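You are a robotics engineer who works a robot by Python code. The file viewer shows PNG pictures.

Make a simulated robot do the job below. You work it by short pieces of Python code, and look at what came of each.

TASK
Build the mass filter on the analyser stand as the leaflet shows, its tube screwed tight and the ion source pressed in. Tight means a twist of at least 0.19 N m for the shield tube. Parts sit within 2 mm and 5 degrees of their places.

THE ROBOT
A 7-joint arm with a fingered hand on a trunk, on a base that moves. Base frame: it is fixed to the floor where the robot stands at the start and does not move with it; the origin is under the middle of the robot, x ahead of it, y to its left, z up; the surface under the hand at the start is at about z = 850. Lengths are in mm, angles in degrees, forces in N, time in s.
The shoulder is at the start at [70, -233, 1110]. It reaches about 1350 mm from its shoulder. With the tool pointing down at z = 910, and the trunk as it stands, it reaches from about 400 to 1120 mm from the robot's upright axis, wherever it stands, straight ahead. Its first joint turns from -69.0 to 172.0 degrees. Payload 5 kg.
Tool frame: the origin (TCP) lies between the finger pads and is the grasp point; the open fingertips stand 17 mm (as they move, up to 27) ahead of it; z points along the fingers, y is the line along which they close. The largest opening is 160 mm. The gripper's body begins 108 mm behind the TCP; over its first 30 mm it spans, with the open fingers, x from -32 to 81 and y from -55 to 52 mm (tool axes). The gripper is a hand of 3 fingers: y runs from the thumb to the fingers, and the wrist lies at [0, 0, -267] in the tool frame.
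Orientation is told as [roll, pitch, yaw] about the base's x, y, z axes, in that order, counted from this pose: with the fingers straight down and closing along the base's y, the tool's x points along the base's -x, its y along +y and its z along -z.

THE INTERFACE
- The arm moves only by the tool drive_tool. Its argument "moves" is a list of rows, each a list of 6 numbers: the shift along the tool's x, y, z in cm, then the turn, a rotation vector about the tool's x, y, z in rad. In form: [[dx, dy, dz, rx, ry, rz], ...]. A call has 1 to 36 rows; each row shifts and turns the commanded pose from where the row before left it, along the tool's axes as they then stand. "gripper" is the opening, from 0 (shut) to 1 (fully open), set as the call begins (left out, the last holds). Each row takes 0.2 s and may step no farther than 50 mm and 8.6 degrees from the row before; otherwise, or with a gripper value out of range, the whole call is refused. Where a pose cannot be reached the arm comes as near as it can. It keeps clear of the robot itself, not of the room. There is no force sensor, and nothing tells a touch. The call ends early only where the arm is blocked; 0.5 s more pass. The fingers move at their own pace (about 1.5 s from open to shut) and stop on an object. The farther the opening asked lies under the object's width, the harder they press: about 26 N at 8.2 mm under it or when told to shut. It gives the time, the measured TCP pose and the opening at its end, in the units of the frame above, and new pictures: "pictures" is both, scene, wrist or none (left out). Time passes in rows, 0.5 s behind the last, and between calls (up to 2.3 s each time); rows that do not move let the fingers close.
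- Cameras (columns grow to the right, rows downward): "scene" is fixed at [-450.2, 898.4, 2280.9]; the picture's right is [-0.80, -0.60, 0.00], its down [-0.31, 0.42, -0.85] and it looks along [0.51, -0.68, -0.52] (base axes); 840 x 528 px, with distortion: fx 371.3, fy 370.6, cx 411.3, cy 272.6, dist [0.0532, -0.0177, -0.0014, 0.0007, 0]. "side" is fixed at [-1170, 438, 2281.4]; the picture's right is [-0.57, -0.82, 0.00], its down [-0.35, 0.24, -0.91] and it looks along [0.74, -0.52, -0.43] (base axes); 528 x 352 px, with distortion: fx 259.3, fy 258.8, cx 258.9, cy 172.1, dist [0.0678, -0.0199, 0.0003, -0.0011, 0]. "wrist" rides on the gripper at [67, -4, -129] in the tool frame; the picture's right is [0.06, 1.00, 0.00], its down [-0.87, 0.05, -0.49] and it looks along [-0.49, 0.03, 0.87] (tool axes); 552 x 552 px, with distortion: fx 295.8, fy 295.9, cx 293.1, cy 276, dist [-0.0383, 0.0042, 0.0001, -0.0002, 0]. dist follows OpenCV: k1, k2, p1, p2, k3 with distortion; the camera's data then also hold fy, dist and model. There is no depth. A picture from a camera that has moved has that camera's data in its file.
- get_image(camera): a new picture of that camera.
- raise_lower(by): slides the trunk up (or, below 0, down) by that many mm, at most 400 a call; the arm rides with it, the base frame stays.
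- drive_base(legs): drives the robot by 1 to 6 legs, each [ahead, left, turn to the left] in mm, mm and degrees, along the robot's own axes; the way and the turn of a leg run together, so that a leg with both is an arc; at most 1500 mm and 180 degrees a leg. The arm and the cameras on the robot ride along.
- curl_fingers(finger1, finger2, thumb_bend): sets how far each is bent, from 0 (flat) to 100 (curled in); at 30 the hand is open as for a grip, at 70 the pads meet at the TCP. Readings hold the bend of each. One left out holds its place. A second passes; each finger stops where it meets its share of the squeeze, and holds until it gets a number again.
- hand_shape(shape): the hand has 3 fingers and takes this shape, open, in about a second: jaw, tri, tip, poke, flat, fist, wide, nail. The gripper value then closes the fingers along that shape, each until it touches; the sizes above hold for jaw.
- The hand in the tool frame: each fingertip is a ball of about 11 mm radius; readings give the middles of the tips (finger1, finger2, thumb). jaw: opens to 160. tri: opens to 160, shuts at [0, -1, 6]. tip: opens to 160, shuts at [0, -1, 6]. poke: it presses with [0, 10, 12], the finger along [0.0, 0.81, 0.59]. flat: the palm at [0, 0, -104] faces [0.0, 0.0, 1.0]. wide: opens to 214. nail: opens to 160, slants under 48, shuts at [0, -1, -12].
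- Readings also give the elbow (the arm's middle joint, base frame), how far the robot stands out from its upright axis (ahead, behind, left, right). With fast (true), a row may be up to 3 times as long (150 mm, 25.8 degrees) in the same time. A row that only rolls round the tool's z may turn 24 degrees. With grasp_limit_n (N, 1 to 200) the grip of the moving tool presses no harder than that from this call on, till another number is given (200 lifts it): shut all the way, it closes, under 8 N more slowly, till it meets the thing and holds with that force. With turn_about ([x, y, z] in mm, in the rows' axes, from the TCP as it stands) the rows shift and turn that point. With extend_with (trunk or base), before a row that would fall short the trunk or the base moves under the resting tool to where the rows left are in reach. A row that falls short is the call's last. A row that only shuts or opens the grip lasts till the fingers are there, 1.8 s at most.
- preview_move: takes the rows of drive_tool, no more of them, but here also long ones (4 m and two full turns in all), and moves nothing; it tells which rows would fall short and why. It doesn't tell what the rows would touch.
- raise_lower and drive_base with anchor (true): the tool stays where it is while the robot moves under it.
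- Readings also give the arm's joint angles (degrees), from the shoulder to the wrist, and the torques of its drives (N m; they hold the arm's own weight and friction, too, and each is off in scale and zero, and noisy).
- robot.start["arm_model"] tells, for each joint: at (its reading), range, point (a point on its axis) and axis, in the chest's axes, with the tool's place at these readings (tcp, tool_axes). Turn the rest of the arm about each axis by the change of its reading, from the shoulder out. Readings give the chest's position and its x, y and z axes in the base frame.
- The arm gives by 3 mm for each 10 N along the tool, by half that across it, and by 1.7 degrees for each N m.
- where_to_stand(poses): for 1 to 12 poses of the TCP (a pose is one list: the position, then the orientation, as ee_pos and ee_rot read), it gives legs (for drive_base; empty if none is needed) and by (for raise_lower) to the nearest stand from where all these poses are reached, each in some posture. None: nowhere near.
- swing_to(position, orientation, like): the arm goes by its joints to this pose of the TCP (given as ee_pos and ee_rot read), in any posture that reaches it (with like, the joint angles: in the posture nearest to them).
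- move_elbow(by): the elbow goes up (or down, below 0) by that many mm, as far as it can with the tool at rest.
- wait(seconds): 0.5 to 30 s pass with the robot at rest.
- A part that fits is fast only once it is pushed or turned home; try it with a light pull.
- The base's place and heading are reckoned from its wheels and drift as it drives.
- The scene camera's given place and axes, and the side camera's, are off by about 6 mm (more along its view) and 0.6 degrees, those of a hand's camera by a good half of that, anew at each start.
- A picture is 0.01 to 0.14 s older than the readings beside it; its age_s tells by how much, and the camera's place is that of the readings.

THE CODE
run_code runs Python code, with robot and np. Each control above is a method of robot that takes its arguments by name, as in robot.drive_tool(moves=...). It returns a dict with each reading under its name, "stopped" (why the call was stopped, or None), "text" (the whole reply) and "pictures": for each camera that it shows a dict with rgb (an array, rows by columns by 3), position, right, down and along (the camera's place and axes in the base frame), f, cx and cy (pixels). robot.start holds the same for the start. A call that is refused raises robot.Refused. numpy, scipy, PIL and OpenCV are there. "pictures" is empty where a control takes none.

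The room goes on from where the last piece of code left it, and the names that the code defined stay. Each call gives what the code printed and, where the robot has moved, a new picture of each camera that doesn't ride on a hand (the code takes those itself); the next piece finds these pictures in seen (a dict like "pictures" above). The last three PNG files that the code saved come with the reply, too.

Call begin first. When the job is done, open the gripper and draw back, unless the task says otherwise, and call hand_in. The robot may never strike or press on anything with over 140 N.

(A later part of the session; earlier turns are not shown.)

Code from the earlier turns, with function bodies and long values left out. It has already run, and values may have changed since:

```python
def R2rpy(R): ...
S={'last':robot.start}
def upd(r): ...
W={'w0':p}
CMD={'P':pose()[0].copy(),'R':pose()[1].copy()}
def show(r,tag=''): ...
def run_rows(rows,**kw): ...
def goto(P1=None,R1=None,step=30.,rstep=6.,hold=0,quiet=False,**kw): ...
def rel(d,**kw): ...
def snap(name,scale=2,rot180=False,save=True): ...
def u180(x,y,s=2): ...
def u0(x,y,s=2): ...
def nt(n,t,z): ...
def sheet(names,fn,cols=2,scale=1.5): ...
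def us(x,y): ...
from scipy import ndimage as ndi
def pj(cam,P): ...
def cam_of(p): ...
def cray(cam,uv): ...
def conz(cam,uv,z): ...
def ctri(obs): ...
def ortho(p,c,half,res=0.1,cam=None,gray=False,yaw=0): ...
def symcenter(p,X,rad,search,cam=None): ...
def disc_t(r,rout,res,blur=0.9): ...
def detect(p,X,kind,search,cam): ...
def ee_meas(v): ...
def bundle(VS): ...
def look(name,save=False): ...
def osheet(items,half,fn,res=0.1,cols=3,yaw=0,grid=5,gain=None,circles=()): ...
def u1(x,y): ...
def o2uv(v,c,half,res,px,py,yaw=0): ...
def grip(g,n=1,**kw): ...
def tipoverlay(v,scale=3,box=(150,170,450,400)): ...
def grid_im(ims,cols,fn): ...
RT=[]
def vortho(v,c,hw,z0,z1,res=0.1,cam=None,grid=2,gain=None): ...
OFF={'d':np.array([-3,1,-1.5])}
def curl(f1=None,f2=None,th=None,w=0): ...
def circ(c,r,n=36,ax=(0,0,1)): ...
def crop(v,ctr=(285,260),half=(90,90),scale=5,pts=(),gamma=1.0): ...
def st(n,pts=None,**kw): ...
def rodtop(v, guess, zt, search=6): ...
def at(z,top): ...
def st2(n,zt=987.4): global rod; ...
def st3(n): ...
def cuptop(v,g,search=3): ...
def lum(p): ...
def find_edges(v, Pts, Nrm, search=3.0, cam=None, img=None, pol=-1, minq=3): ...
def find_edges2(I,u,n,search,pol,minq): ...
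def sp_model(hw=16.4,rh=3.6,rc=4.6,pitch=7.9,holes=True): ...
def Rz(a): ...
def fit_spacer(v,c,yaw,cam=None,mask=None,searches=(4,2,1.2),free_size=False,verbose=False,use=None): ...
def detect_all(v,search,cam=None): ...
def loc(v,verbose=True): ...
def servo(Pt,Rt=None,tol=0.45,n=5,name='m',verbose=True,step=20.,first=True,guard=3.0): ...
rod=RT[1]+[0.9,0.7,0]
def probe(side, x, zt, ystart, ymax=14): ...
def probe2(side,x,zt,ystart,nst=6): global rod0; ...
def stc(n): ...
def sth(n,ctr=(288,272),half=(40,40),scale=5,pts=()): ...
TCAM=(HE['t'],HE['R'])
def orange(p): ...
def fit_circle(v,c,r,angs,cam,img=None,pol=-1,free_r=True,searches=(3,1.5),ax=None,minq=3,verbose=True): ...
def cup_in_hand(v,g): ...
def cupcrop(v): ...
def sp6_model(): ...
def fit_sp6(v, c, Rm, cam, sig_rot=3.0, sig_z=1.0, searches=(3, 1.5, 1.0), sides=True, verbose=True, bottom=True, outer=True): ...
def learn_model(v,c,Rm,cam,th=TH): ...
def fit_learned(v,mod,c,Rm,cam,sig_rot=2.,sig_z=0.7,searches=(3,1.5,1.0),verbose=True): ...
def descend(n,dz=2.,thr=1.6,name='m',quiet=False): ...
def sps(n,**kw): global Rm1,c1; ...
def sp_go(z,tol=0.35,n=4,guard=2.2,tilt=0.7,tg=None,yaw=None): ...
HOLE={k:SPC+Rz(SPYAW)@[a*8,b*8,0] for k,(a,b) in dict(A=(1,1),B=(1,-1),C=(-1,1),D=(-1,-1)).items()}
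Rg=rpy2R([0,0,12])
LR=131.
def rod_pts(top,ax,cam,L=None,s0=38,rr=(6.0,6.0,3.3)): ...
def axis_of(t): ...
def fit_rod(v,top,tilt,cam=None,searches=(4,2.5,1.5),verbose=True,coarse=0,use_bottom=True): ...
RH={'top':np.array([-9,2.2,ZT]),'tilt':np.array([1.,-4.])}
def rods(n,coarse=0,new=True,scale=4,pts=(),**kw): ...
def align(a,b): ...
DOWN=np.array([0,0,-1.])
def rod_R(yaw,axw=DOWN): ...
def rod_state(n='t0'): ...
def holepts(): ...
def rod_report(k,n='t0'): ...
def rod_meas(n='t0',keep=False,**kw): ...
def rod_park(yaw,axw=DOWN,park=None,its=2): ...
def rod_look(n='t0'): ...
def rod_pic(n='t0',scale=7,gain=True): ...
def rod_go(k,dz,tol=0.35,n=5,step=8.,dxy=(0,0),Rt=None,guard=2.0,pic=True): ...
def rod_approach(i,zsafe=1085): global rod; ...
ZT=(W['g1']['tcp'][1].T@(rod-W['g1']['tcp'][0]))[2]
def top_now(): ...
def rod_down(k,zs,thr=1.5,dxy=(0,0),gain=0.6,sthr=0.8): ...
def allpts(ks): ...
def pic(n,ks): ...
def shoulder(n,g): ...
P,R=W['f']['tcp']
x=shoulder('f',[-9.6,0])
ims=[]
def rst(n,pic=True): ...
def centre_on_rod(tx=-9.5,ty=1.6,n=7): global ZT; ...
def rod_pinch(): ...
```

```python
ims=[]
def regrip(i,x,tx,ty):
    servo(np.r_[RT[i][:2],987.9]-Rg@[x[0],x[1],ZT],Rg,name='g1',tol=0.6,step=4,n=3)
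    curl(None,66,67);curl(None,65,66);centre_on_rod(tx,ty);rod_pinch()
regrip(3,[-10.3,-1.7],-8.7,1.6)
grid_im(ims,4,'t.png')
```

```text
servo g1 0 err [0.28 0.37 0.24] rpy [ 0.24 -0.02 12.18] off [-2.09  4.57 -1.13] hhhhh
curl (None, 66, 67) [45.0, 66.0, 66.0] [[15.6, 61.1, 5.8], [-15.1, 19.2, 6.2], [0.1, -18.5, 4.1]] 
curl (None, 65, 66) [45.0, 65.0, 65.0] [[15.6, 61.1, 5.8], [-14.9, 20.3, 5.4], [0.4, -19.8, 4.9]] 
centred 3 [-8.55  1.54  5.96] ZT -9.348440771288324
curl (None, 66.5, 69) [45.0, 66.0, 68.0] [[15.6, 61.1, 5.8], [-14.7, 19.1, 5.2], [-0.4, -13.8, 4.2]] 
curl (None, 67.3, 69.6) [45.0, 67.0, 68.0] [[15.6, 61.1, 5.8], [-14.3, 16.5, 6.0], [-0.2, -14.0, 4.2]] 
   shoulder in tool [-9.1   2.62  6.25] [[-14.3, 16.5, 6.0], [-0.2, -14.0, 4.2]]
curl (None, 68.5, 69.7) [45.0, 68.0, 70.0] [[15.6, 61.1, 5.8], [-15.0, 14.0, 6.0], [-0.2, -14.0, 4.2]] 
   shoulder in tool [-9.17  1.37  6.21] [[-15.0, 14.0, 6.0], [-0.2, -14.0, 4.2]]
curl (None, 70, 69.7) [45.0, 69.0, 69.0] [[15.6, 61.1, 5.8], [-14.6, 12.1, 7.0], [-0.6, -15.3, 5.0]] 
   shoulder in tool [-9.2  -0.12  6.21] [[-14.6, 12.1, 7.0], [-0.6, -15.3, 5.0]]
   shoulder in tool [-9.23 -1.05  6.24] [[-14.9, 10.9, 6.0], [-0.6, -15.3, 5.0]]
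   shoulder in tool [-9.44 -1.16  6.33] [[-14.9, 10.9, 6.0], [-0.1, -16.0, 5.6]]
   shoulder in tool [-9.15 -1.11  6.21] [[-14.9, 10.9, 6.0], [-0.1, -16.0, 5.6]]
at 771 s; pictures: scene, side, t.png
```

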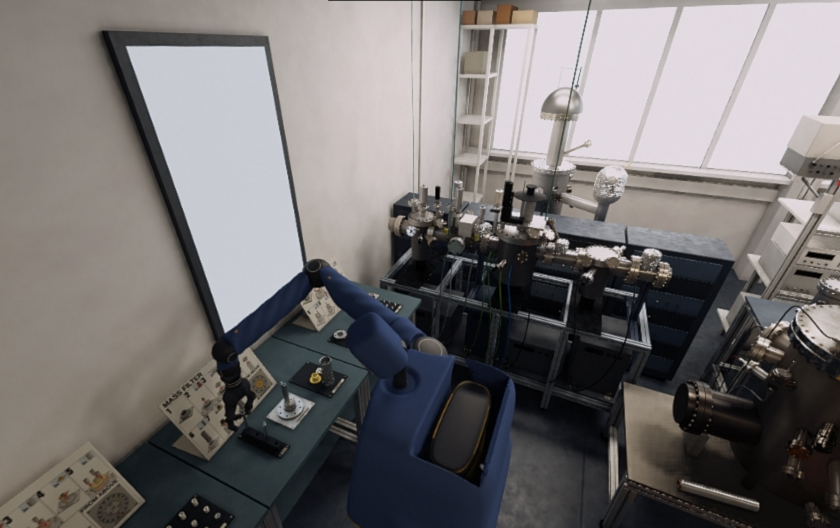

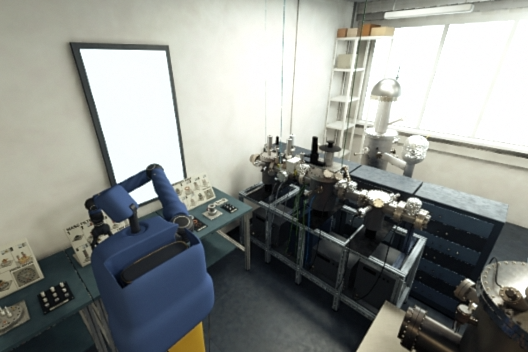

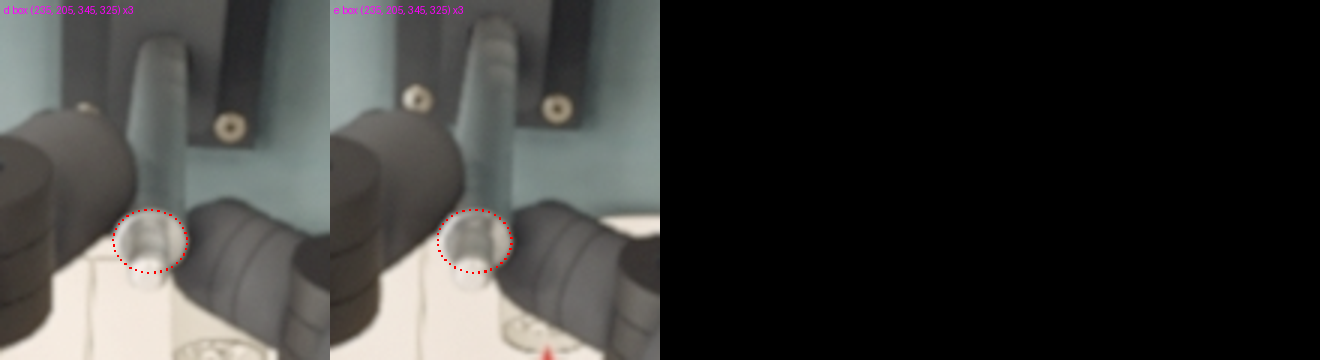

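```python
ims=[]
rel([0,0,22],step=4,quiet=True,hold=2);rst('f',False)
rel([0,0,55],step=6,quiet=True,hold=1)
goto(CMD['P']+[0,-62,0],step=6,quiet=True,hold=2);rst('f',False)
PARK=np.array([690,425,950.]);OFF['d']=np.array([-2.5,4,-1.3])
RH['top']=np.array([-9.,-1.1,ZT]);RH['tilt']=np.array([0.,0.]);RH['ax']=axis_of(RH['tilt']);RH['tip']=RH['top']+LR*RH['ax']
Rt=rod_R(141);goto(PARK-Rt@RH['tip']-OFF['d'],Rt,step=6,rstep=3,quiet=True,hold=3);rods('t0',coarse=4.5);print(shoulder('t0',[-9,-1]))
rod_park(141)
grid_im(ims,5,'t.png')
```

```text
shoulder in tool [-9.03 -1.05  6.21] [[-14.9, 10.9, 6.0], [-0.1, -16.0, 5.6]]
   shoulder in tool [-8.98 -1.09  6.23] [[-14.9, 10.9, 6.0], [-0.1, -16.0, 5.6]]
t0 rod top [-9.03 -1.4  -9.35] tilt [0.29 1.52] tip [ -8.37   2.08 121.6 ] dr [ 0.22 -0.07] n [44, 11, 12] px 0.11
[-8.28 -0.7   5.64]
t0 rod top [-8.79 -1.3  -9.35] tilt [-0.27  1.27] tip [ -9.42   1.61 121.62] dr [ 0.2  -0.07] n [43, 11, 12] px 0.08
t0 rod top [-8.85 -1.33 -9.35] tilt [0.01 1.48] tip [ -8.82   2.06 121.61] dr [ 0.19 -0.16] n [44, 11, 13] px 0.12
at 789 s; pictures: scene, side, t.png
```

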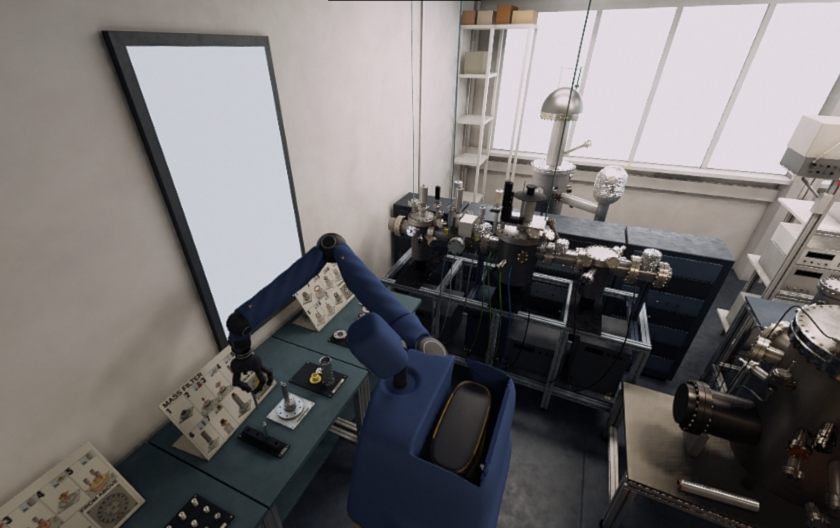

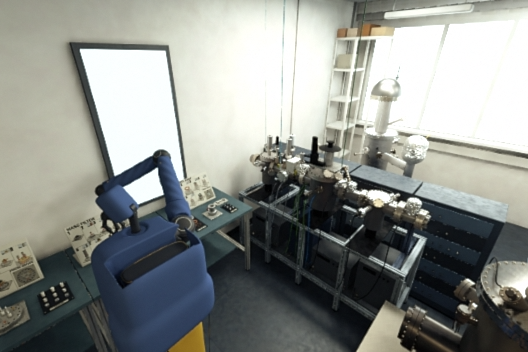

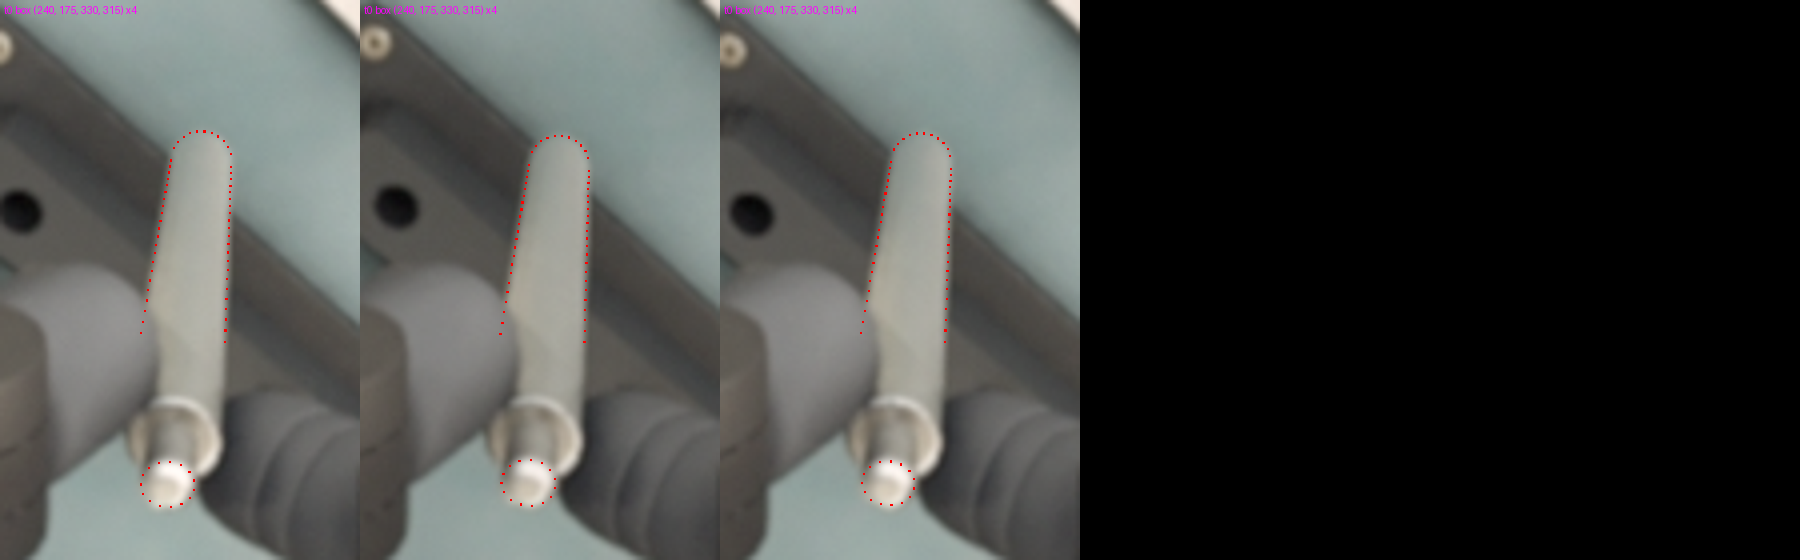

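```python
ims=[]
for i in range(4):
    upd(robot.wait(seconds=1.0));rods('t0');P,R=W['t0']['tcp'];print('   lean',-(R@RH['ax'])[:2]*110)
ims=[]
```

```text
t0 rod top [-8.76 -1.27 -9.35] tilt [-0.33  1.31] tip [ -9.5    1.73 121.62] dr [ 0.21 -0.13] n [43, 11, 12] px 0.1
   lean [ 0.33 -0.77]
t0 rod top [-8.77 -1.26 -9.35] tilt [-0.18  1.31] tip [ -9.19   1.74 121.62] dr [ 0.2  -0.15] n [43, 11, 13] px 0.09
   lean [ 0.11 -0.6 ]
t0 rod top [-8.76 -1.32 -9.35] tilt [-0.34  1.34] tip [ -9.53   1.74 121.61] dr [ 0.23 -0.11] n [43, 11, 12] px 0.1
   lean [ 0.37 -0.74]
t0 rod top [-8.78 -1.28 -9.35] tilt [-0.25  1.33] tip [ -9.34   1.76 121.62] dr [ 0.22 -0.13] n [43, 11, 13] px 0.1
   lean [ 0.23 -0.66]
at 793 s; pictures: scene, side
```

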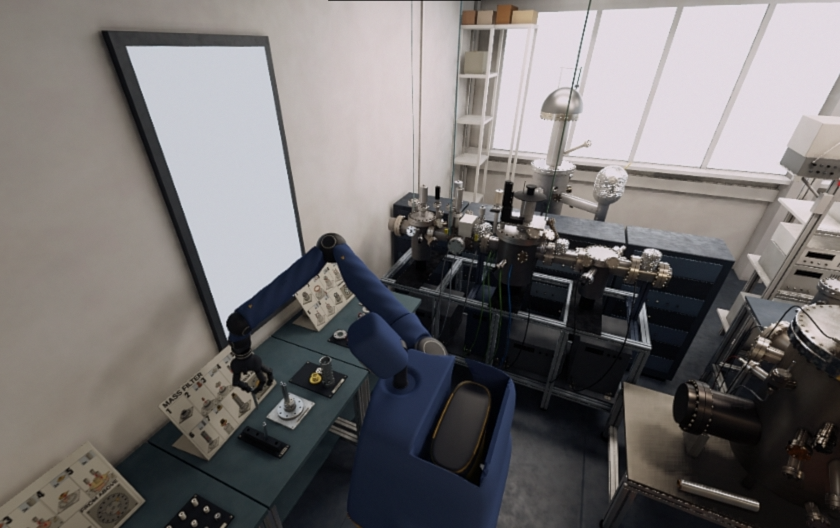

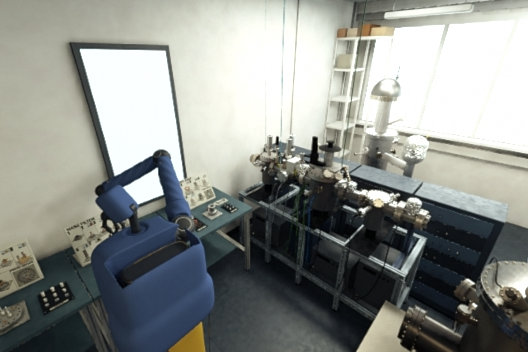

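```python
RH['tilt']=np.array([-0.27,1.32]);RH['ax']=axis_of(RH['tilt']);RH['tip']=RH['top']+LR*RH['ax'];ims=[]
rod_go('B',30,dxy=(48,15),tol=5,n=1,guard=0,step=6,pic=False)
rod_go('B',25,dxy=(14,-12),tol=5,n=1,guard=0,step=5,pic=False)
rod_go('B',12,tol=1,n=2,guard=0,step=4);upd(robot.wait(seconds=1))
rod_go('B',2.5,tol=0.3,n=6,step=3);upd(robot.wait(seconds=1));rod_look();rod_report('B');rod_pic()
grid_im(ims+[crop('t0',ctr=(290,250),half=(63,70),scale=3)],4,'t.png')
```

```text
tip-hole [47.83 14.86 28.6 ] lean(top) [ 0.31 -0.68] off [-0.24  4.11 -1.56] in-hand tilt [-0.27  1.32] top [-8.78 -1.28] hhhhhhttrr
  tip-hole [ 13.85 -12.96  25.24] lean(top) [ 0.28 -0.73] off [-0.41  3.09 -1.32] in-hand tilt [-0.27  1.32] top [-8.78 -1.28] hhhhhhhttrr
  tip-hole [-0.98  0.42 11.73] lean(top) [ 0.31 -0.69] off [-1.37  3.56 -1.59] in-hand tilt [-0.27  1.32] top [-8.78 -1.28] hhhhhhhtrr
  tip-hole [ 0.11 -0.17  2.35] lean(top) [ 0.31 -0.71] off [-0.75  4.04 -1.28] in-hand tilt [-0.27  1.32] top [-8.78 -1.28] hhhhhhhtrr
  tip-hole [ 0.09 -0.14  2.39] lean(top) [ 0.3  -0.71] off [-0.79  4.06 -1.24] in-hand tilt [-0.27  1.32] top [-8.78 -1.28] hhhhhhhtrr
at 807 s; pictures: scene, side, t.png
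```

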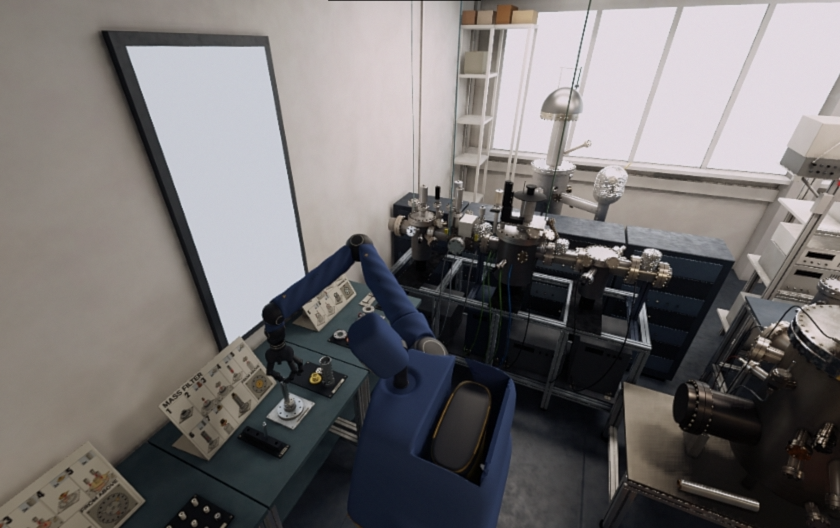

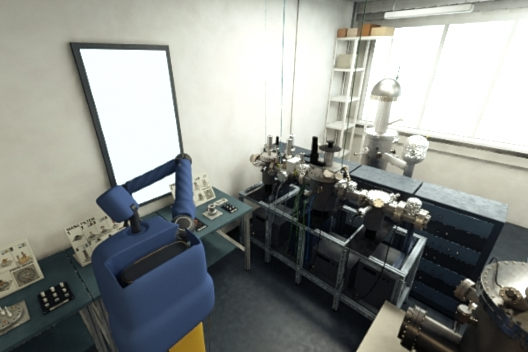

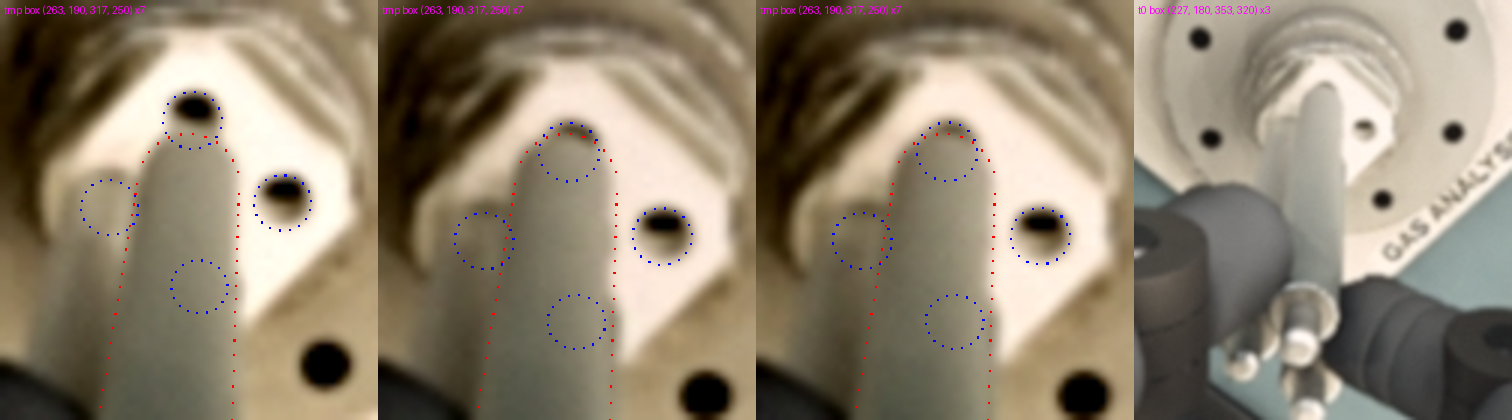

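```python
def top_now():
    x=fit_circle('t0',[RH['top'][0]+10*RH['ax'][0],RH['top'][1]+10*RH['ax'][1],ZT+10],6.1,np.arange(-100,101,10),TCAM,pol=-1,free_r=False,searches=(3,1.5),verbose=False);return np.array([x[0],x[1],0])
ims=[]
rod_down('B',[1.0,-0.7,-2.5,-4.5,-6.5,-8.5])
grid_im(ims+[crop('t0',ctr=(290,250),half=(63,70),scale=3)],2,'t.png')
```

```text
z cmd 1.0 tip [ 0.14 -0.43  1.  ] lag [ 0.07 -0.23  0.01] top shift [0.01 0.  ]
  z cmd -0.7 tip [-0.32 -0.58 -1.  ] lag [-0.38 -0.59 -0.3 ] top shift [0.01 0.03]
  z cmd -2.5 tip [ 0.25  0.13 -3.  ] lag [ 0.01 -0.27 -0.5 ] top shift [0.11 0.04]
  z cmd -4.5 tip [-0.27  0.22 -4.84] lag [-0.25 -0.18 -0.35] top shift [0.03 0.05]
  z cmd -6.5 tip [ 0.39 -0.02 -6.59] lag [ 0.23 -0.29 -0.09] top shift [0.12 0.06]
  z cmd -8.5 tip [ 0.64  0.67 -8.81] lag [ 0.59  0.47 -0.3 ] top shift [0.07 0.  ]
at 812 s; pictures: scene, side, t.png
```

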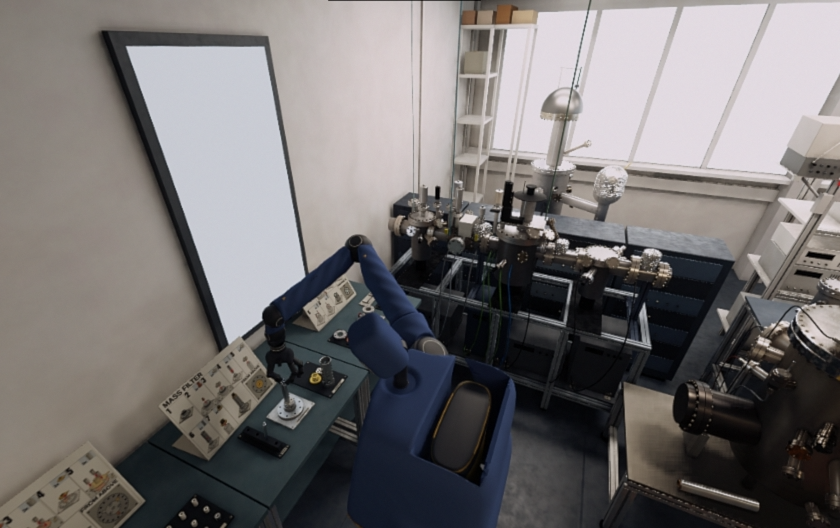

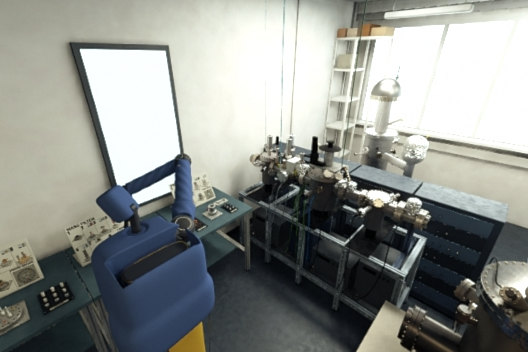

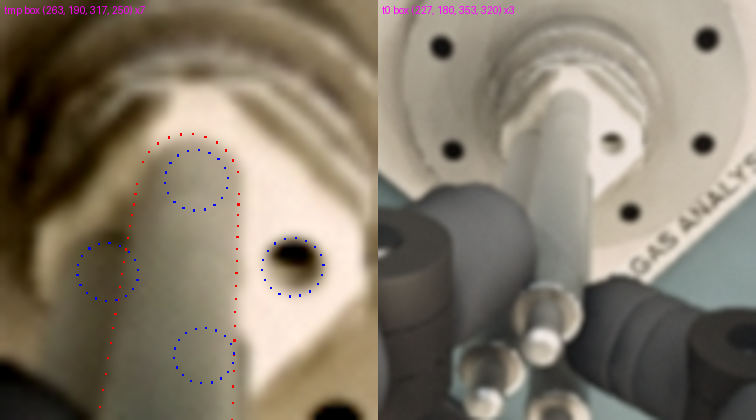

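```python
ims=[]
curl(None,67,67);pic('a','ACB');curl(None,63,63)
rel([0,0,45],step=8,quiet=True,hold=1);pic('b','ACB')
for k in 'ACB':print(k,rodtop('b',HOLE[k]+[0,0,121],1040.9,2.5)-HOLE[k])
goto(CMD['P']+[-30,100,0],[0,0,12],quiet=True);OFF['d']=np.array([-3,4,-1.5])
GR=np.array([-9.2,1.6,-9.3]);curl(None,62,62);rod_approach(1);curl(None,65,66);ZT=-9.4;x=rst('a');centre_on_rod(-8.9,1.6)
curl(None,66.5,69);curl(None,67.3,69.6);curl(None,68.5,69.7);curl(None,70,69.7);x=rst('d')
grid_im(ims,4,'t.png')
```

```text
curl (None, 67, 67) [45.0, 67.0, 66.0] [[15.6, 61.1, 5.8], [-15.1, 17.6, 5.9], [-0.3, -17.9, 4.9]] 
curl (None, 63, 63) [45.0, 63.0, 63.0] [[15.6, 61.1, 5.8], [-14.9, 23.5, 6.0], [-0.7, -26.6, 4.8]] 
A [  0.2  -0.9 121. ]
C [  0.6  -0.9 121. ]
B [  0.7  -0.7 121. ]
curl (None, 62, 62) [45.0, 62.0, 62.0] [[15.6, 61.1, 5.8], [-15.0, 25.9, 5.7], [0.9, -28.3, 4.9]] 
servo g0 1 err [ 0.42  0.97 -0.15] rpy [ 0.04 -0.13 11.96] off [-2.05  6.22 -1.41] hhhhhhrrr
lean [-4.6  -5.6  -0.03]
servo g1 3 err [-0.13 -0.22  0.04] rpy [ 0.06 -0.16 11.95] off [-1.12  4.66 -0.35] hhhhhrrr
top in tool [-8.57  1.24 -9.24]
curl (None, 65, 66) [45.0, 65.0, 66.0] [[15.6, 61.1, 5.8], [-15.3, 19.4, 5.9], [0.1, -20.0, 5.2]] 
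   shoulder in tool [-8.42  1.7   6.14] [[-15.3, 19.4, 5.9], [0.1, -20.0, 5.2]]
centred 1 [-8.9   1.33  6.11] ZT -9.768963752741683
curl (None, 66.5, 69) [45.0, 66.0, 69.0] [[15.6, 61.1, 5.8], [-14.6, 19.0, 6.2], [0.3, -14.2, 5.9]] 
curl (None, 67.3, 69.6) [45.0, 67.0, 69.0] [[15.6, 61.1, 5.8], [-15.2, 17.1, 5.1], [0.3, -14.2, 5.9]] 
curl (None, 68.5, 69.7) [45.0, 68.0, 69.0] [[15.6, 61.1, 5.8], [-14.5, 14.0, 6.5], [0.3, -14.2, 5.9]] 
curl (None, 70, 69.7) [45.0, 68.0, 68.0] [[15.6, 61.1, 5.8], [-16.1, 13.5, 8.3], [0.1, -14.4, 5.0]] 
   shoulder in tool [-9.28 -0.66  6.24] [[-16.1, 13.5, 8.3], [0.1, -14.4, 5.0]]
at 834 s; pictures: scene, side, t.png
```

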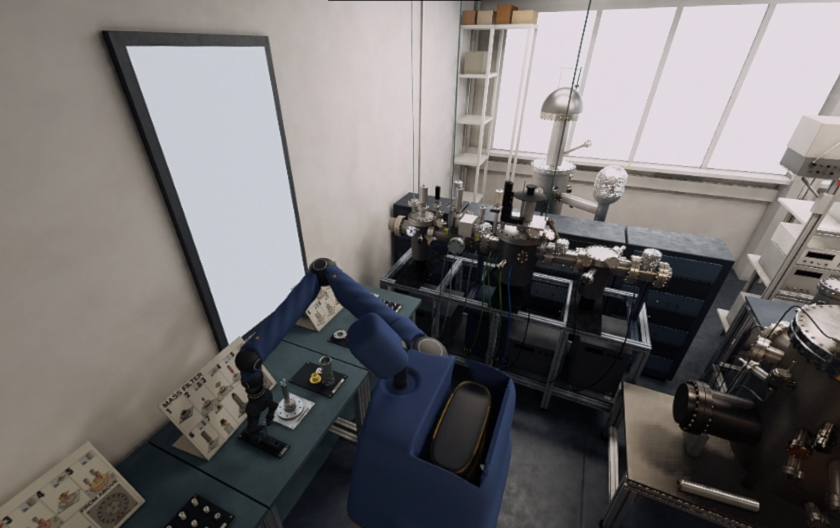

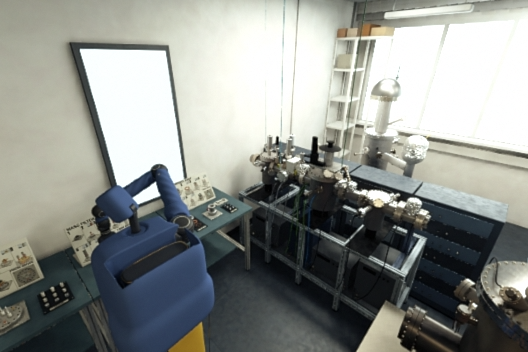

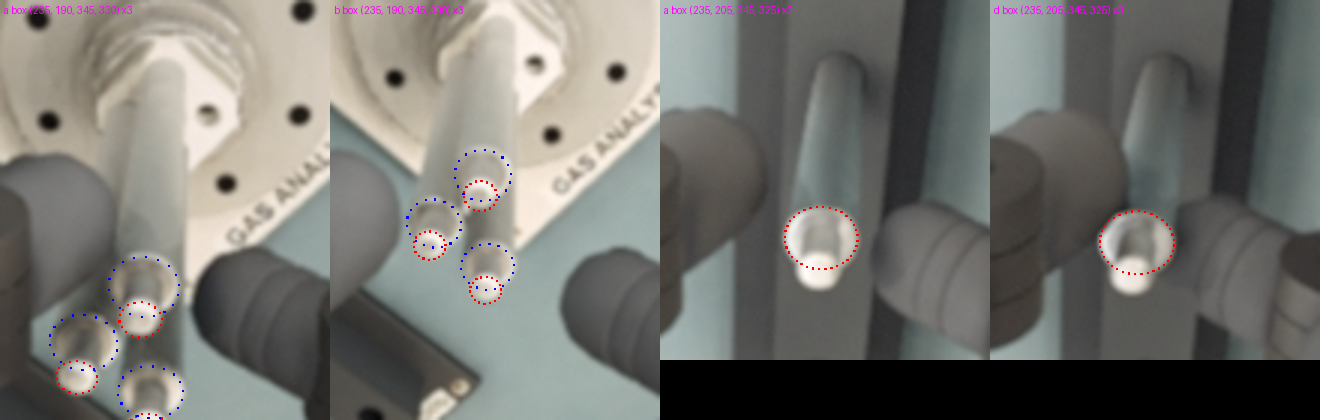

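```python
ims=[]
servo(np.r_[RT[1][:2],987.6]-Rg@[x[0],x[1],ZT],Rg,name='g1',tol=0.6,step=2,n=3);x=rst('a',False)
curl(None,66,67);curl(None,65,66);centre_on_rod(-8.7,1.6);P,R=W['g1']['tcp'];print('lean',rodtop('g1',RT[1],987.4,8)-RT[1]);rod_pinch()
grid_im(ims,4,'t.png')
```

```text
servo g1 1 err [0.25 0.2  0.06] rpy [ 0.03 -0.14 11.93] off [-1.59  4.28 -0.01] hhhhhrrr
   shoulder in tool [-10.01  -0.87   6.24] [[-14.7, 12.0, 8.1], [0.1, -14.4, 5.0]]
curl (None, 66, 67) [45.0, 66.0, 66.0] [[15.6, 61.1, 5.8], [-15.5, 18.1, 6.6], [0.0, -18.8, 5.0]] 
curl (None, 65, 66) [45.0, 65.0, 66.0] [[15.6, 61.1, 5.8], [-14.6, 21.4, 6.3], [0.3, -20.1, 5.4]] 
centred 1 [-8.52  1.55  6.19] ZT -9.676678106555755
lean [ 0.3   0.8  -0.03]
curl (None, 66.5, 69) [45.0, 66.0, 69.0] [[15.6, 61.1, 5.8], [-14.4, 18.9, 6.2], [-0.7, -14.0, 5.4]] 
curl (None, 67.3, 69.6) [45.0, 67.0, 69.0] [[15.6, 61.1, 5.8], [-16.4, 17.3, 6.4], [-0.7, -14.0, 5.4]] 
   shoulder in tool [-8.39  2.17  6.22] [[-16.4, 17.3, 6.4], [-0.7, -14.0, 5.4]]
curl (None, 68.5, 69.7) [45.0, 68.0, 69.0] [[15.6, 61.1, 5.8], [-15.5, 14.2, 5.9], [-0.7, -14.0, 5.4]] 
   shoulder in tool [-8.45  1.82  6.17] [[-15.5, 14.2, 5.9], [-0.7, -14.0, 5.4]]
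curl (None, 70, 69.7) [45.0, 69.0, 69.0] [[15.6, 61.1, 5.8], [-14.6, 10.6, 7.2], [0.5, -14.8, 4.9]] 
   shoulder in tool [-8.23 -0.72  6.23] [[-14.6, 10.6, 7.2], [0.5, -14.8, 4.9]]
   shoulder in tool [-8.3  -0.03  6.19] [[-14.6, 10.6, 7.2], [0.3, -14.1, 5.1]]
   shoulder in tool [-8.25 -0.04  6.17] [[-14.6, 10.6, 7.2], [0.3, -14.1, 5.1]]
   shoulder in tool [-8.26  0.01  6.16] [[-14.6, 10.6, 7.2], [0.3, -14.1, 5.1]]
at 850 s; pictures: scene, side, t.png
```

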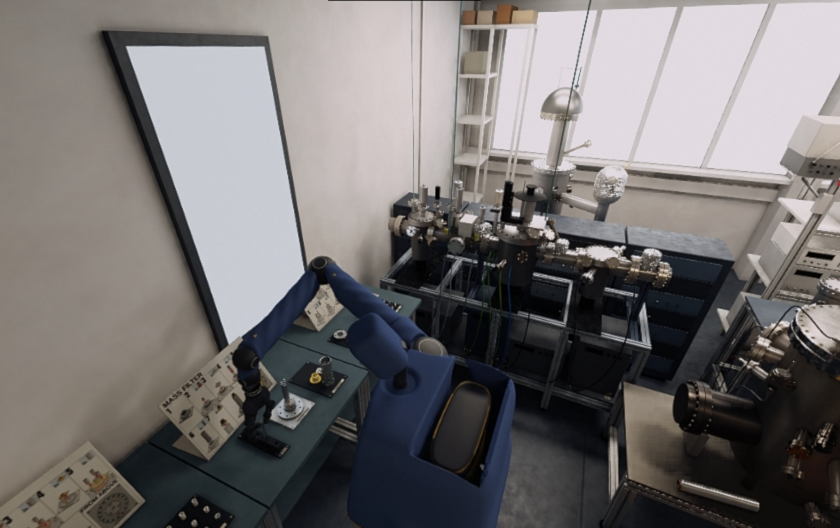

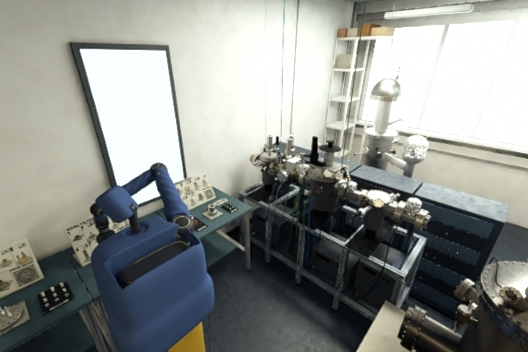

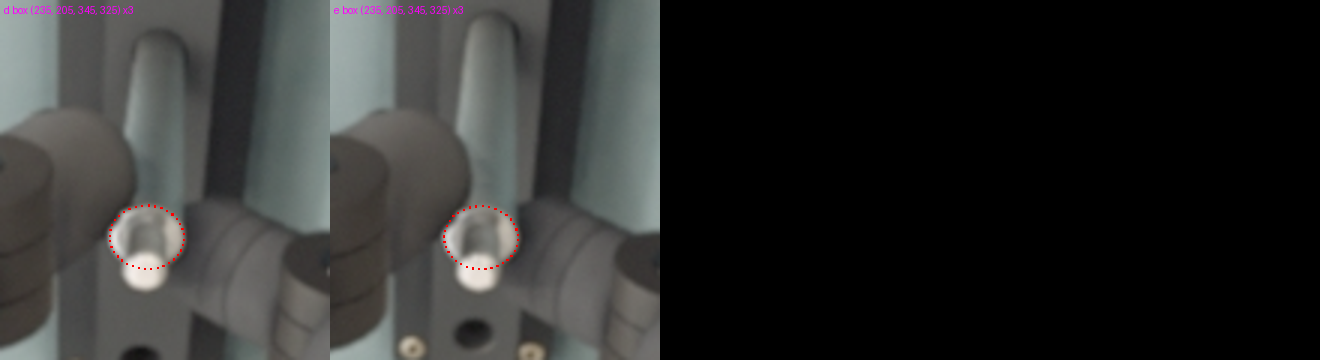

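```python
ims=[]
rel([0,0,22],step=4,quiet=True,hold=2);rst('f',False)
rel([0,0,50],step=6,quiet=True,hold=1)
PARK=np.array([530,380,945.]);OFF['d']=np.array([-1.5,4.3,-0.8])
RH['top']=np.array([-8.3,0.,ZT]);RH['tilt']=np.array([0.,0.]);RH['ax']=axis_of(RH['tilt']);RH['tip']=RH['top']+LR*RH['ax']
Rt=rod_R(87);goto(PARK-Rt@RH['tip']-OFF['d'],Rt,step=6,rstep=3,quiet=True,hold=6);rods('t0',coarse=4.5)
OUT=np.array([np.cos(np.radians(236.8)),np.sin(np.radians(236.8)),0]);SIDE=np.cross([0,0,1],OUT)
def lean_now():
    P,R=W['t0']['tcp'];l=-(R@RH['ax'])*105;print('   lean out %.2f side %.2f'%(l@OUT,l@SIDE),R2rpy(R));return l
lean_now()
for L in(0,5.5,5.5):
    Rt=rod_R(87,DOWN-OUT*L/105);goto(PARK-Rt@RH['tip']-OFF['d'],Rt,step=3,rstep=1,quiet=True,hold=8);rods('t0',coarse=2.1);lean_now()
upd(robot.wait(seconds=3));rods('t0',coarse=.9);lean_now()
grid_im(ims,5,'t.png')
```

```text
shoulder in tool [-8.32  0.11  6.12] [[-14.6, 10.6, 7.2], [0.3, -14.1, 5.1]]
t0 rod top [-8.14  0.46 -9.68] tilt [ 0.78 -1.38] tip [ -6.36  -2.7  121.27] dr [ 0.19 -0.17] n [41, 11, 14] px 0.14
   lean out 0.37 side -2.60 [ 0.06 -0.24 86.85]
t0 rod top [-8.1   0.54 -9.68] tilt [ 0.9  -1.53] tip [ -6.05  -2.94 121.26] dr [ 0.16 -0.24] n [35, 11, 15] px 0.12
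   lean out 0.11 side -0.78 [ 1.13 -0.74 86.83]
t0 rod top [-8.27  0.33 -9.68] tilt [ 1.1  -1.18] tip [ -5.76  -2.36 121.27] dr [ 0.21 -0.16] n [38, 11, 15] px 0.12
   lean out 4.95 side 0.72 [ 0.16 -3.64 86.96]
t0 rod top [-8.36  0.32 -9.68] tilt [ 1.55 -1.14] tip [ -4.81  -2.29 121.25] dr [ 0.18 -0.14] n [40, 11, 15] px 0.12
   lean out 5.01 side 0.14 [-0.17 -3.96 86.96]
t0 rod top [-8.34  0.34 -9.68] tilt [ 1.46 -1.15] tip [ -5.01  -2.28 121.25] dr [ 0.19 -0.14] n [40, 11, 15] px 0.12
   lean out 5.16 side 0.22 [-0.16 -3.96 86.96]
at 869 s; pictures: scene, side, t.png
```

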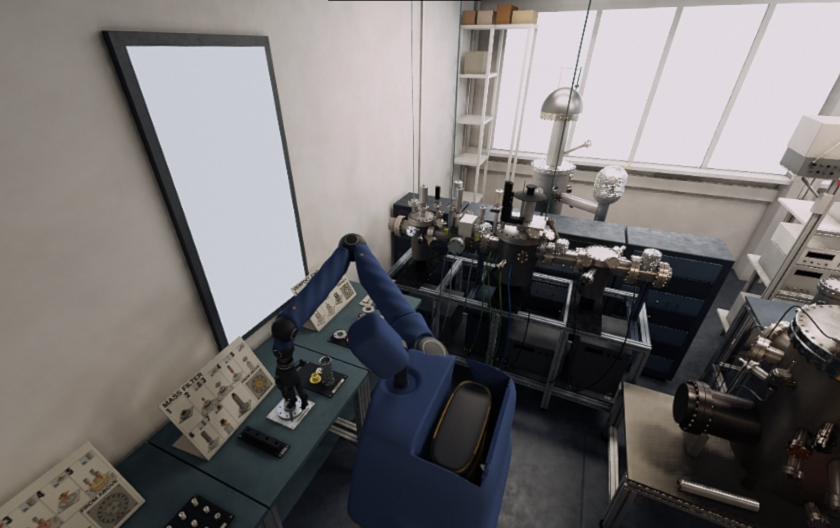

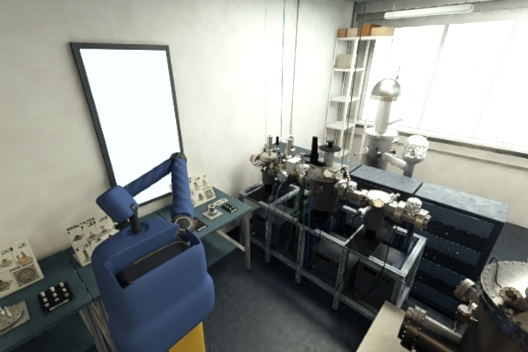

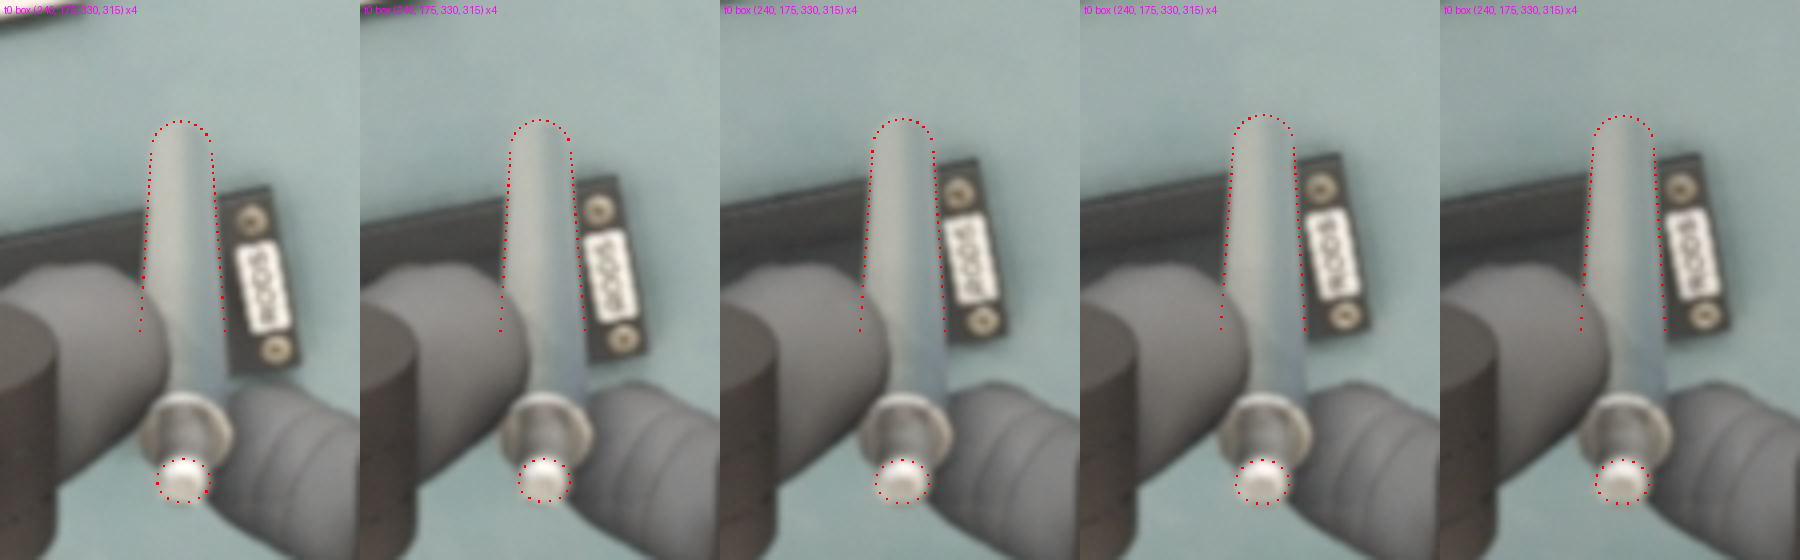

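```python
def clear(Rt,dz):
    P=HOLE['D']+[0,0,dz]-Rt@RH['tip'];out=[]
    for nm,c,r in(('th',[-0.85,-14.1,6.5],11.6),('f2',[-15.7,11,7],9.7),('thn',[-9,-13.5,19.5],1),('thn2',[7,-13.5,19.5],1),('f2n',[-22,11,18],1),('f2n2',[-9,11,18],1)):
        X=P+Rt@c;best=1e9
        for k in 'ABC':
            rr=np.linalg.norm((X-HOLE[k])[:2]);z=X[2]-HOLE[k][2]
            for rad,zt in((6,111),(3.4,121)):best=min(best,np.hypot(max(rr-rad,0),max(z-zt,0))-r)
        out.append('%s %.1f'%(nm,best))
    return ' '.join(out)
for yaw in(80,84,87,91):
    for L in(5.2,6.5):
        Rt=rod_R(yaw,DOWN-OUT*L/105);print(yaw,L,'|',clear(Rt,2.5),'|',clear(Rt,-2),'|',clear(Rt,-5))
```

```text
80 5.2 | th 2.1 f2 0.7 thn 2.8 thn2 18.4 f2n 2.0 f2n2 12.6 | th 0.9 f2 -1.2 thn 2.8 thn2 18.4 f2n 2.0 f2n2 12.6 | th 0.8 f2 -1.4 thn 2.8 thn2 18.4 f2n 2.0 f2n2 12.6
80 6.5 | th 3.3 f2 1.8 thn 4.1 thn2 19.6 f2n 3.1 f2n2 13.9 | th 2.2 f2 0.2 thn 4.1 thn2 19.6 f2n 3.1 f2n2 13.9 | th 2.2 f2 0.0 thn 4.1 thn2 19.6 f2n 3.1 f2n2 13.9
84 5.2 | th 1.1 f2 1.4 thn 2.0 thn2 17.3 f2n 3.3 f2n2 13.4 | th -0.2 f2 -0.3 thn 2.0 thn2 17.3 f2n 3.3 f2n2 13.4 | th -0.2 f2 -0.4 thn 2.0 thn2 17.3 f2n 3.3 f2n2 13.4
84 6.5 | th 2.3 f2 2.6 thn 3.3 thn2 18.5 f2n 4.4 f2n2 14.7 | th 1.2 f2 1.1 thn 3.3 thn2 18.5 f2n 4.4 f2n2 14.7 | th 1.1 f2 1.0 thn 3.3 thn2 18.5 f2n 4.4 f2n2 14.7
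87 5.2 | th 0.4 f2 2.0 thn 1.5 thn2 16.5 f2n 4.2 f2n2 13.9 | th -1.0 f2 0.4 thn 1.5 thn2 16.5 f2n 4.2 f2n2 13.9 | th -1.0 f2 0.3 thn 1.5 thn2 16.5 f2n 4.2 f2n2 13.9
87 6.5 | th 1.6 f2 3.2 thn 2.7 thn2 17.6 f2n 5.3 f2n2 15.2 | th 0.4 f2 1.8 thn 2.7 thn2 17.6 f2n 5.3 f2n2 15.2 | th 0.3 f2 1.7 thn 2.7 thn2 17.6 f2n 5.3 f2n2 15.2
91 5.2 | th -0.5 f2 2.8 thn 0.8 thn2 15.3 f2n 5.5 f2n2 14.7 | th -2.0 f2 1.3 thn 0.8 thn2 15.3 f2n 5.5 f2n2 14.7 | th -2.1 f2 1.2 thn 0.8 thn2 15.3 f2n 5.5 f2n2 14.7
91 6.5 | th 0.7 f2 4.0 thn 2.0 thn2 16.5 f2n 6.6 f2n2 15.9 | th -0.7 f2 2.7 thn 2.0 thn2 16.5 f2n 6.6 f2n2 15.9 | th -0.8 f2 2.6 thn 2.0 thn2 16.5 f2n 6.6 f2n2 15.9
at 869 s; pictures: none, as the robot has not moved
```

```python
ims=[];PARK=np.array([545,250,945.])
goto(PARK-CMD['R']@RH['tip']-OFF['d'],step=5,quiet=True,hold=4);rods('t0',coarse=1.2);lean_now()
for i in range(2):
    P,R=W['t0']['tcp'];Rerr=R@CMD['R'].T;Rt=Rerr.T@rod_R(84,DOWN-OUT*6.3/105);goto(PARK-Rt@RH['tip']-OFF['d'],Rt,step=3,rstep=1,quiet=True,hold=8);rods('t0',coarse=.9);lean_now()
ims=ims[-1:]
rod_go('D',14,dxy=OUT[:2]*14,tol=3,n=1,guard=0,step=4,pic=False)
rod_go('D',9,tol=0.8,n=2,guard=0,step=3)
rod_go('D',2.5,tol=0.3,n=6,step=2);upd(robot.wait(seconds=1));rod_look();rod_report('D');rod_pic()
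grid_im(ims[1:]+[crop('t0',ctr=(290,260),half=(63,70),scale=3,pts=allpts('ABC'))],4,'t.png')
```

```text
t0 rod top [-8.68  0.48 -9.68] tilt [ 1.76 -1.46] tip [ -4.67  -2.86 121.22] dr [-0.1   0.05] n [43, 11, 15] px 0.14
   lean out 4.71 side -1.07 [-0.34 -3.69 86.9 ]
t0 rod top [-8.69  0.37 -9.68] tilt [ 1.77 -1.34] tip [ -4.65  -2.68 121.23] dr [-0.04  0.04] n [43, 11, 15] px 0.12
   lean out 6.99 side 0.51 [-0.19 -5.28 84.51]
t0 rod top [-8.69  0.48 -9.68] tilt [ 1.8  -1.49] tip [ -4.58  -2.92 121.21] dr [-0.05  0.06] n [43, 11, 15] px 0.12
   lean out 5.81 side -0.19 [-0.06 -4.57 84.  ]
  tip-hole [ -5.8  -11.98  16.12] lean(top) [-3.44 -5.01] off [ 0.63  3.04 -0.05] in-hand tilt [ 1.8  -1.49] top [-8.69  0.48] hhhhhhhttrr
  tip-hole [0.08 1.28 9.19] lean(top) [-3.49 -5.05] off [-0.6   4.94 -0.11] in-hand tilt [ 1.8  -1.49] top [-8.69  0.48] hhhhhhhtrr
  tip-hole [ 0.09 -0.28  2.83] lean(top) [-3.54 -5.08] off [0.16 3.9  1.03] in-hand tilt [ 1.8  -1.49] top [-8.69  0.48] hhhhhhhtrr
  tip-hole [ 0.11 -0.23  2.77] lean(top) [-3.54 -5.07] off [0.17 3.95 0.97] in-hand tilt [ 1.8  -1.49] top [-8.69  0.48] hhhhhhhtrr
at 892 s; pictures: scene, side, t.png
```

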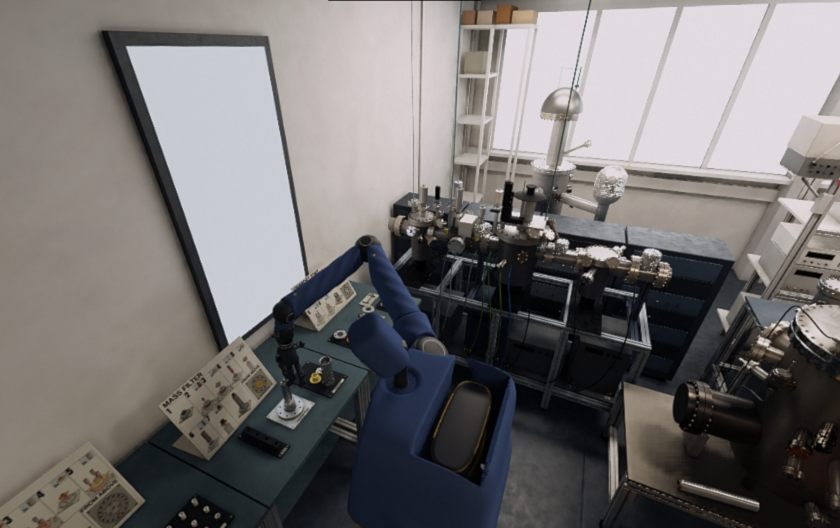

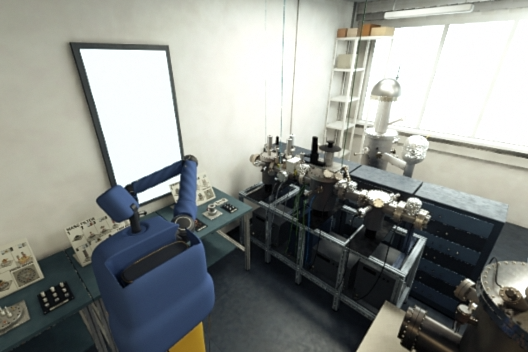

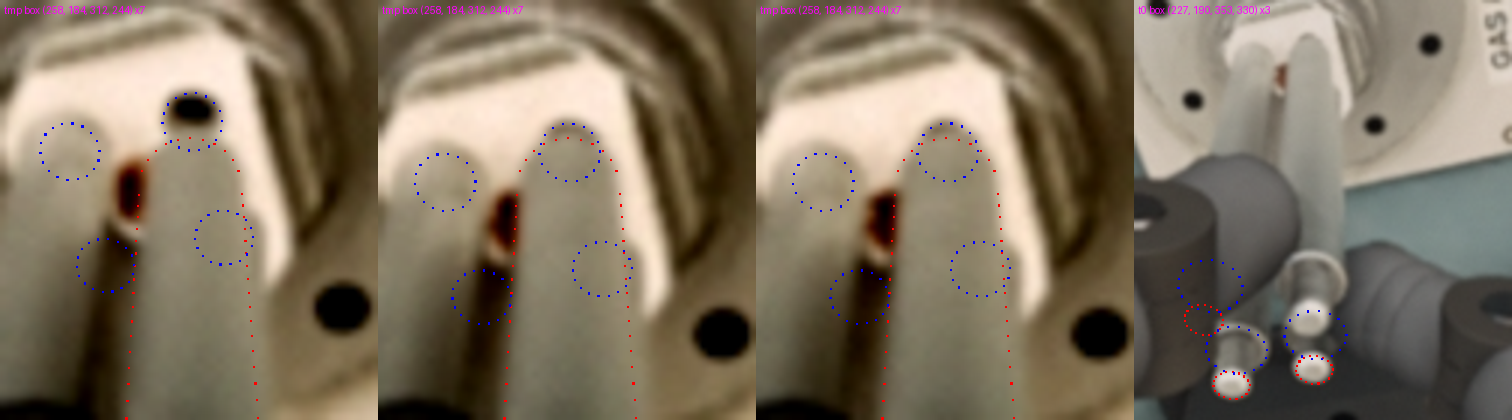

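```python
ims=[]
def end_profile(n='t0'):
    # brightness along the picture through the rod's end; s = mm toward the camera beyond the modelled end
    pp,nn,k=rod_pts(RH['top'],RH['ax'],TCAM);i=np.where(k==1)[0][4:7];s=np.arange(-3,4.01,0.5)
    V=[ndi.map_coordinates(lum(W[n]),pj(TCAM,pp[j]+s[:,None]*nn[j]).T[::-1],order=3) for j in i]
    print('  s',s);print('  I',np.round(np.mean(V,0)))
end_profile()
rod_go('D',6.5,tol=0.5,n=2,step=2);upd(robot.wait(seconds=1));end_profile()
rod_go('D',4,dxy=OUT[:2]*5.5,tol=0.8,n=1,step=2);upd(robot.wait(seconds=1));end_profile()
print(fit_rod('t0',RH['top'],RH['tilt'],searches=(2.5,1.5))[:2])
grid_im(ims,4,'t.png')
```

```text
s [-3.  -2.5 -2.  -1.5 -1.  -0.5  0.   0.5  1.   1.5  2.   2.5  3.   3.5  4. ]
  I [166. 166. 167. 168. 169. 169. 167. 163. 161. 169. 184. 200. 210. 213. 214.]
  tip-hole [ 0.33 -0.01  5.96] lean(top) [-3.41 -5.08] off [0.18 4.03 0.01] in-hand tilt [ 1.8  -1.49] top [-8.69  0.48] hhhhhhhtrr
  s [-3.  -2.5 -2.  -1.5 -1.  -0.5  0.   0.5  1.   1.5  2.   2.5  3.   3.5  4. ]
  I [178. 178. 179. 180. 182. 183. 181. 174. 158. 137. 131. 149. 181. 209. 224.]
  tip-hole [-2.64 -4.71  4.72] lean(top) [-3.55 -5.11] off [0.41 3.9  0.72] in-hand tilt [ 1.8  -1.49] top [-8.69  0.48] hhhhhhhtrr
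  s [-3.  -2.5 -2.  -1.5 -1.  -0.5  0.   0.5  1.   1.5  2.   2.5  3.   3.5  4. ]
  I [181. 181. 181. 181. 181. 182. 187. 197. 211. 224. 233. 237. 238. 238. 235.]
t0 rod top [-8.58  0.39 -9.68] tilt [ 2.19 -1.29] tip [ -3.56  -2.55 121.19] dr [-0.07 -0.03] n [36, 11, 15] px 0.28
(array([-8.58,  0.39, -9.68]), array([ 2.19, -1.29]))
at 897 s; pictures: scene, side, t.png
```

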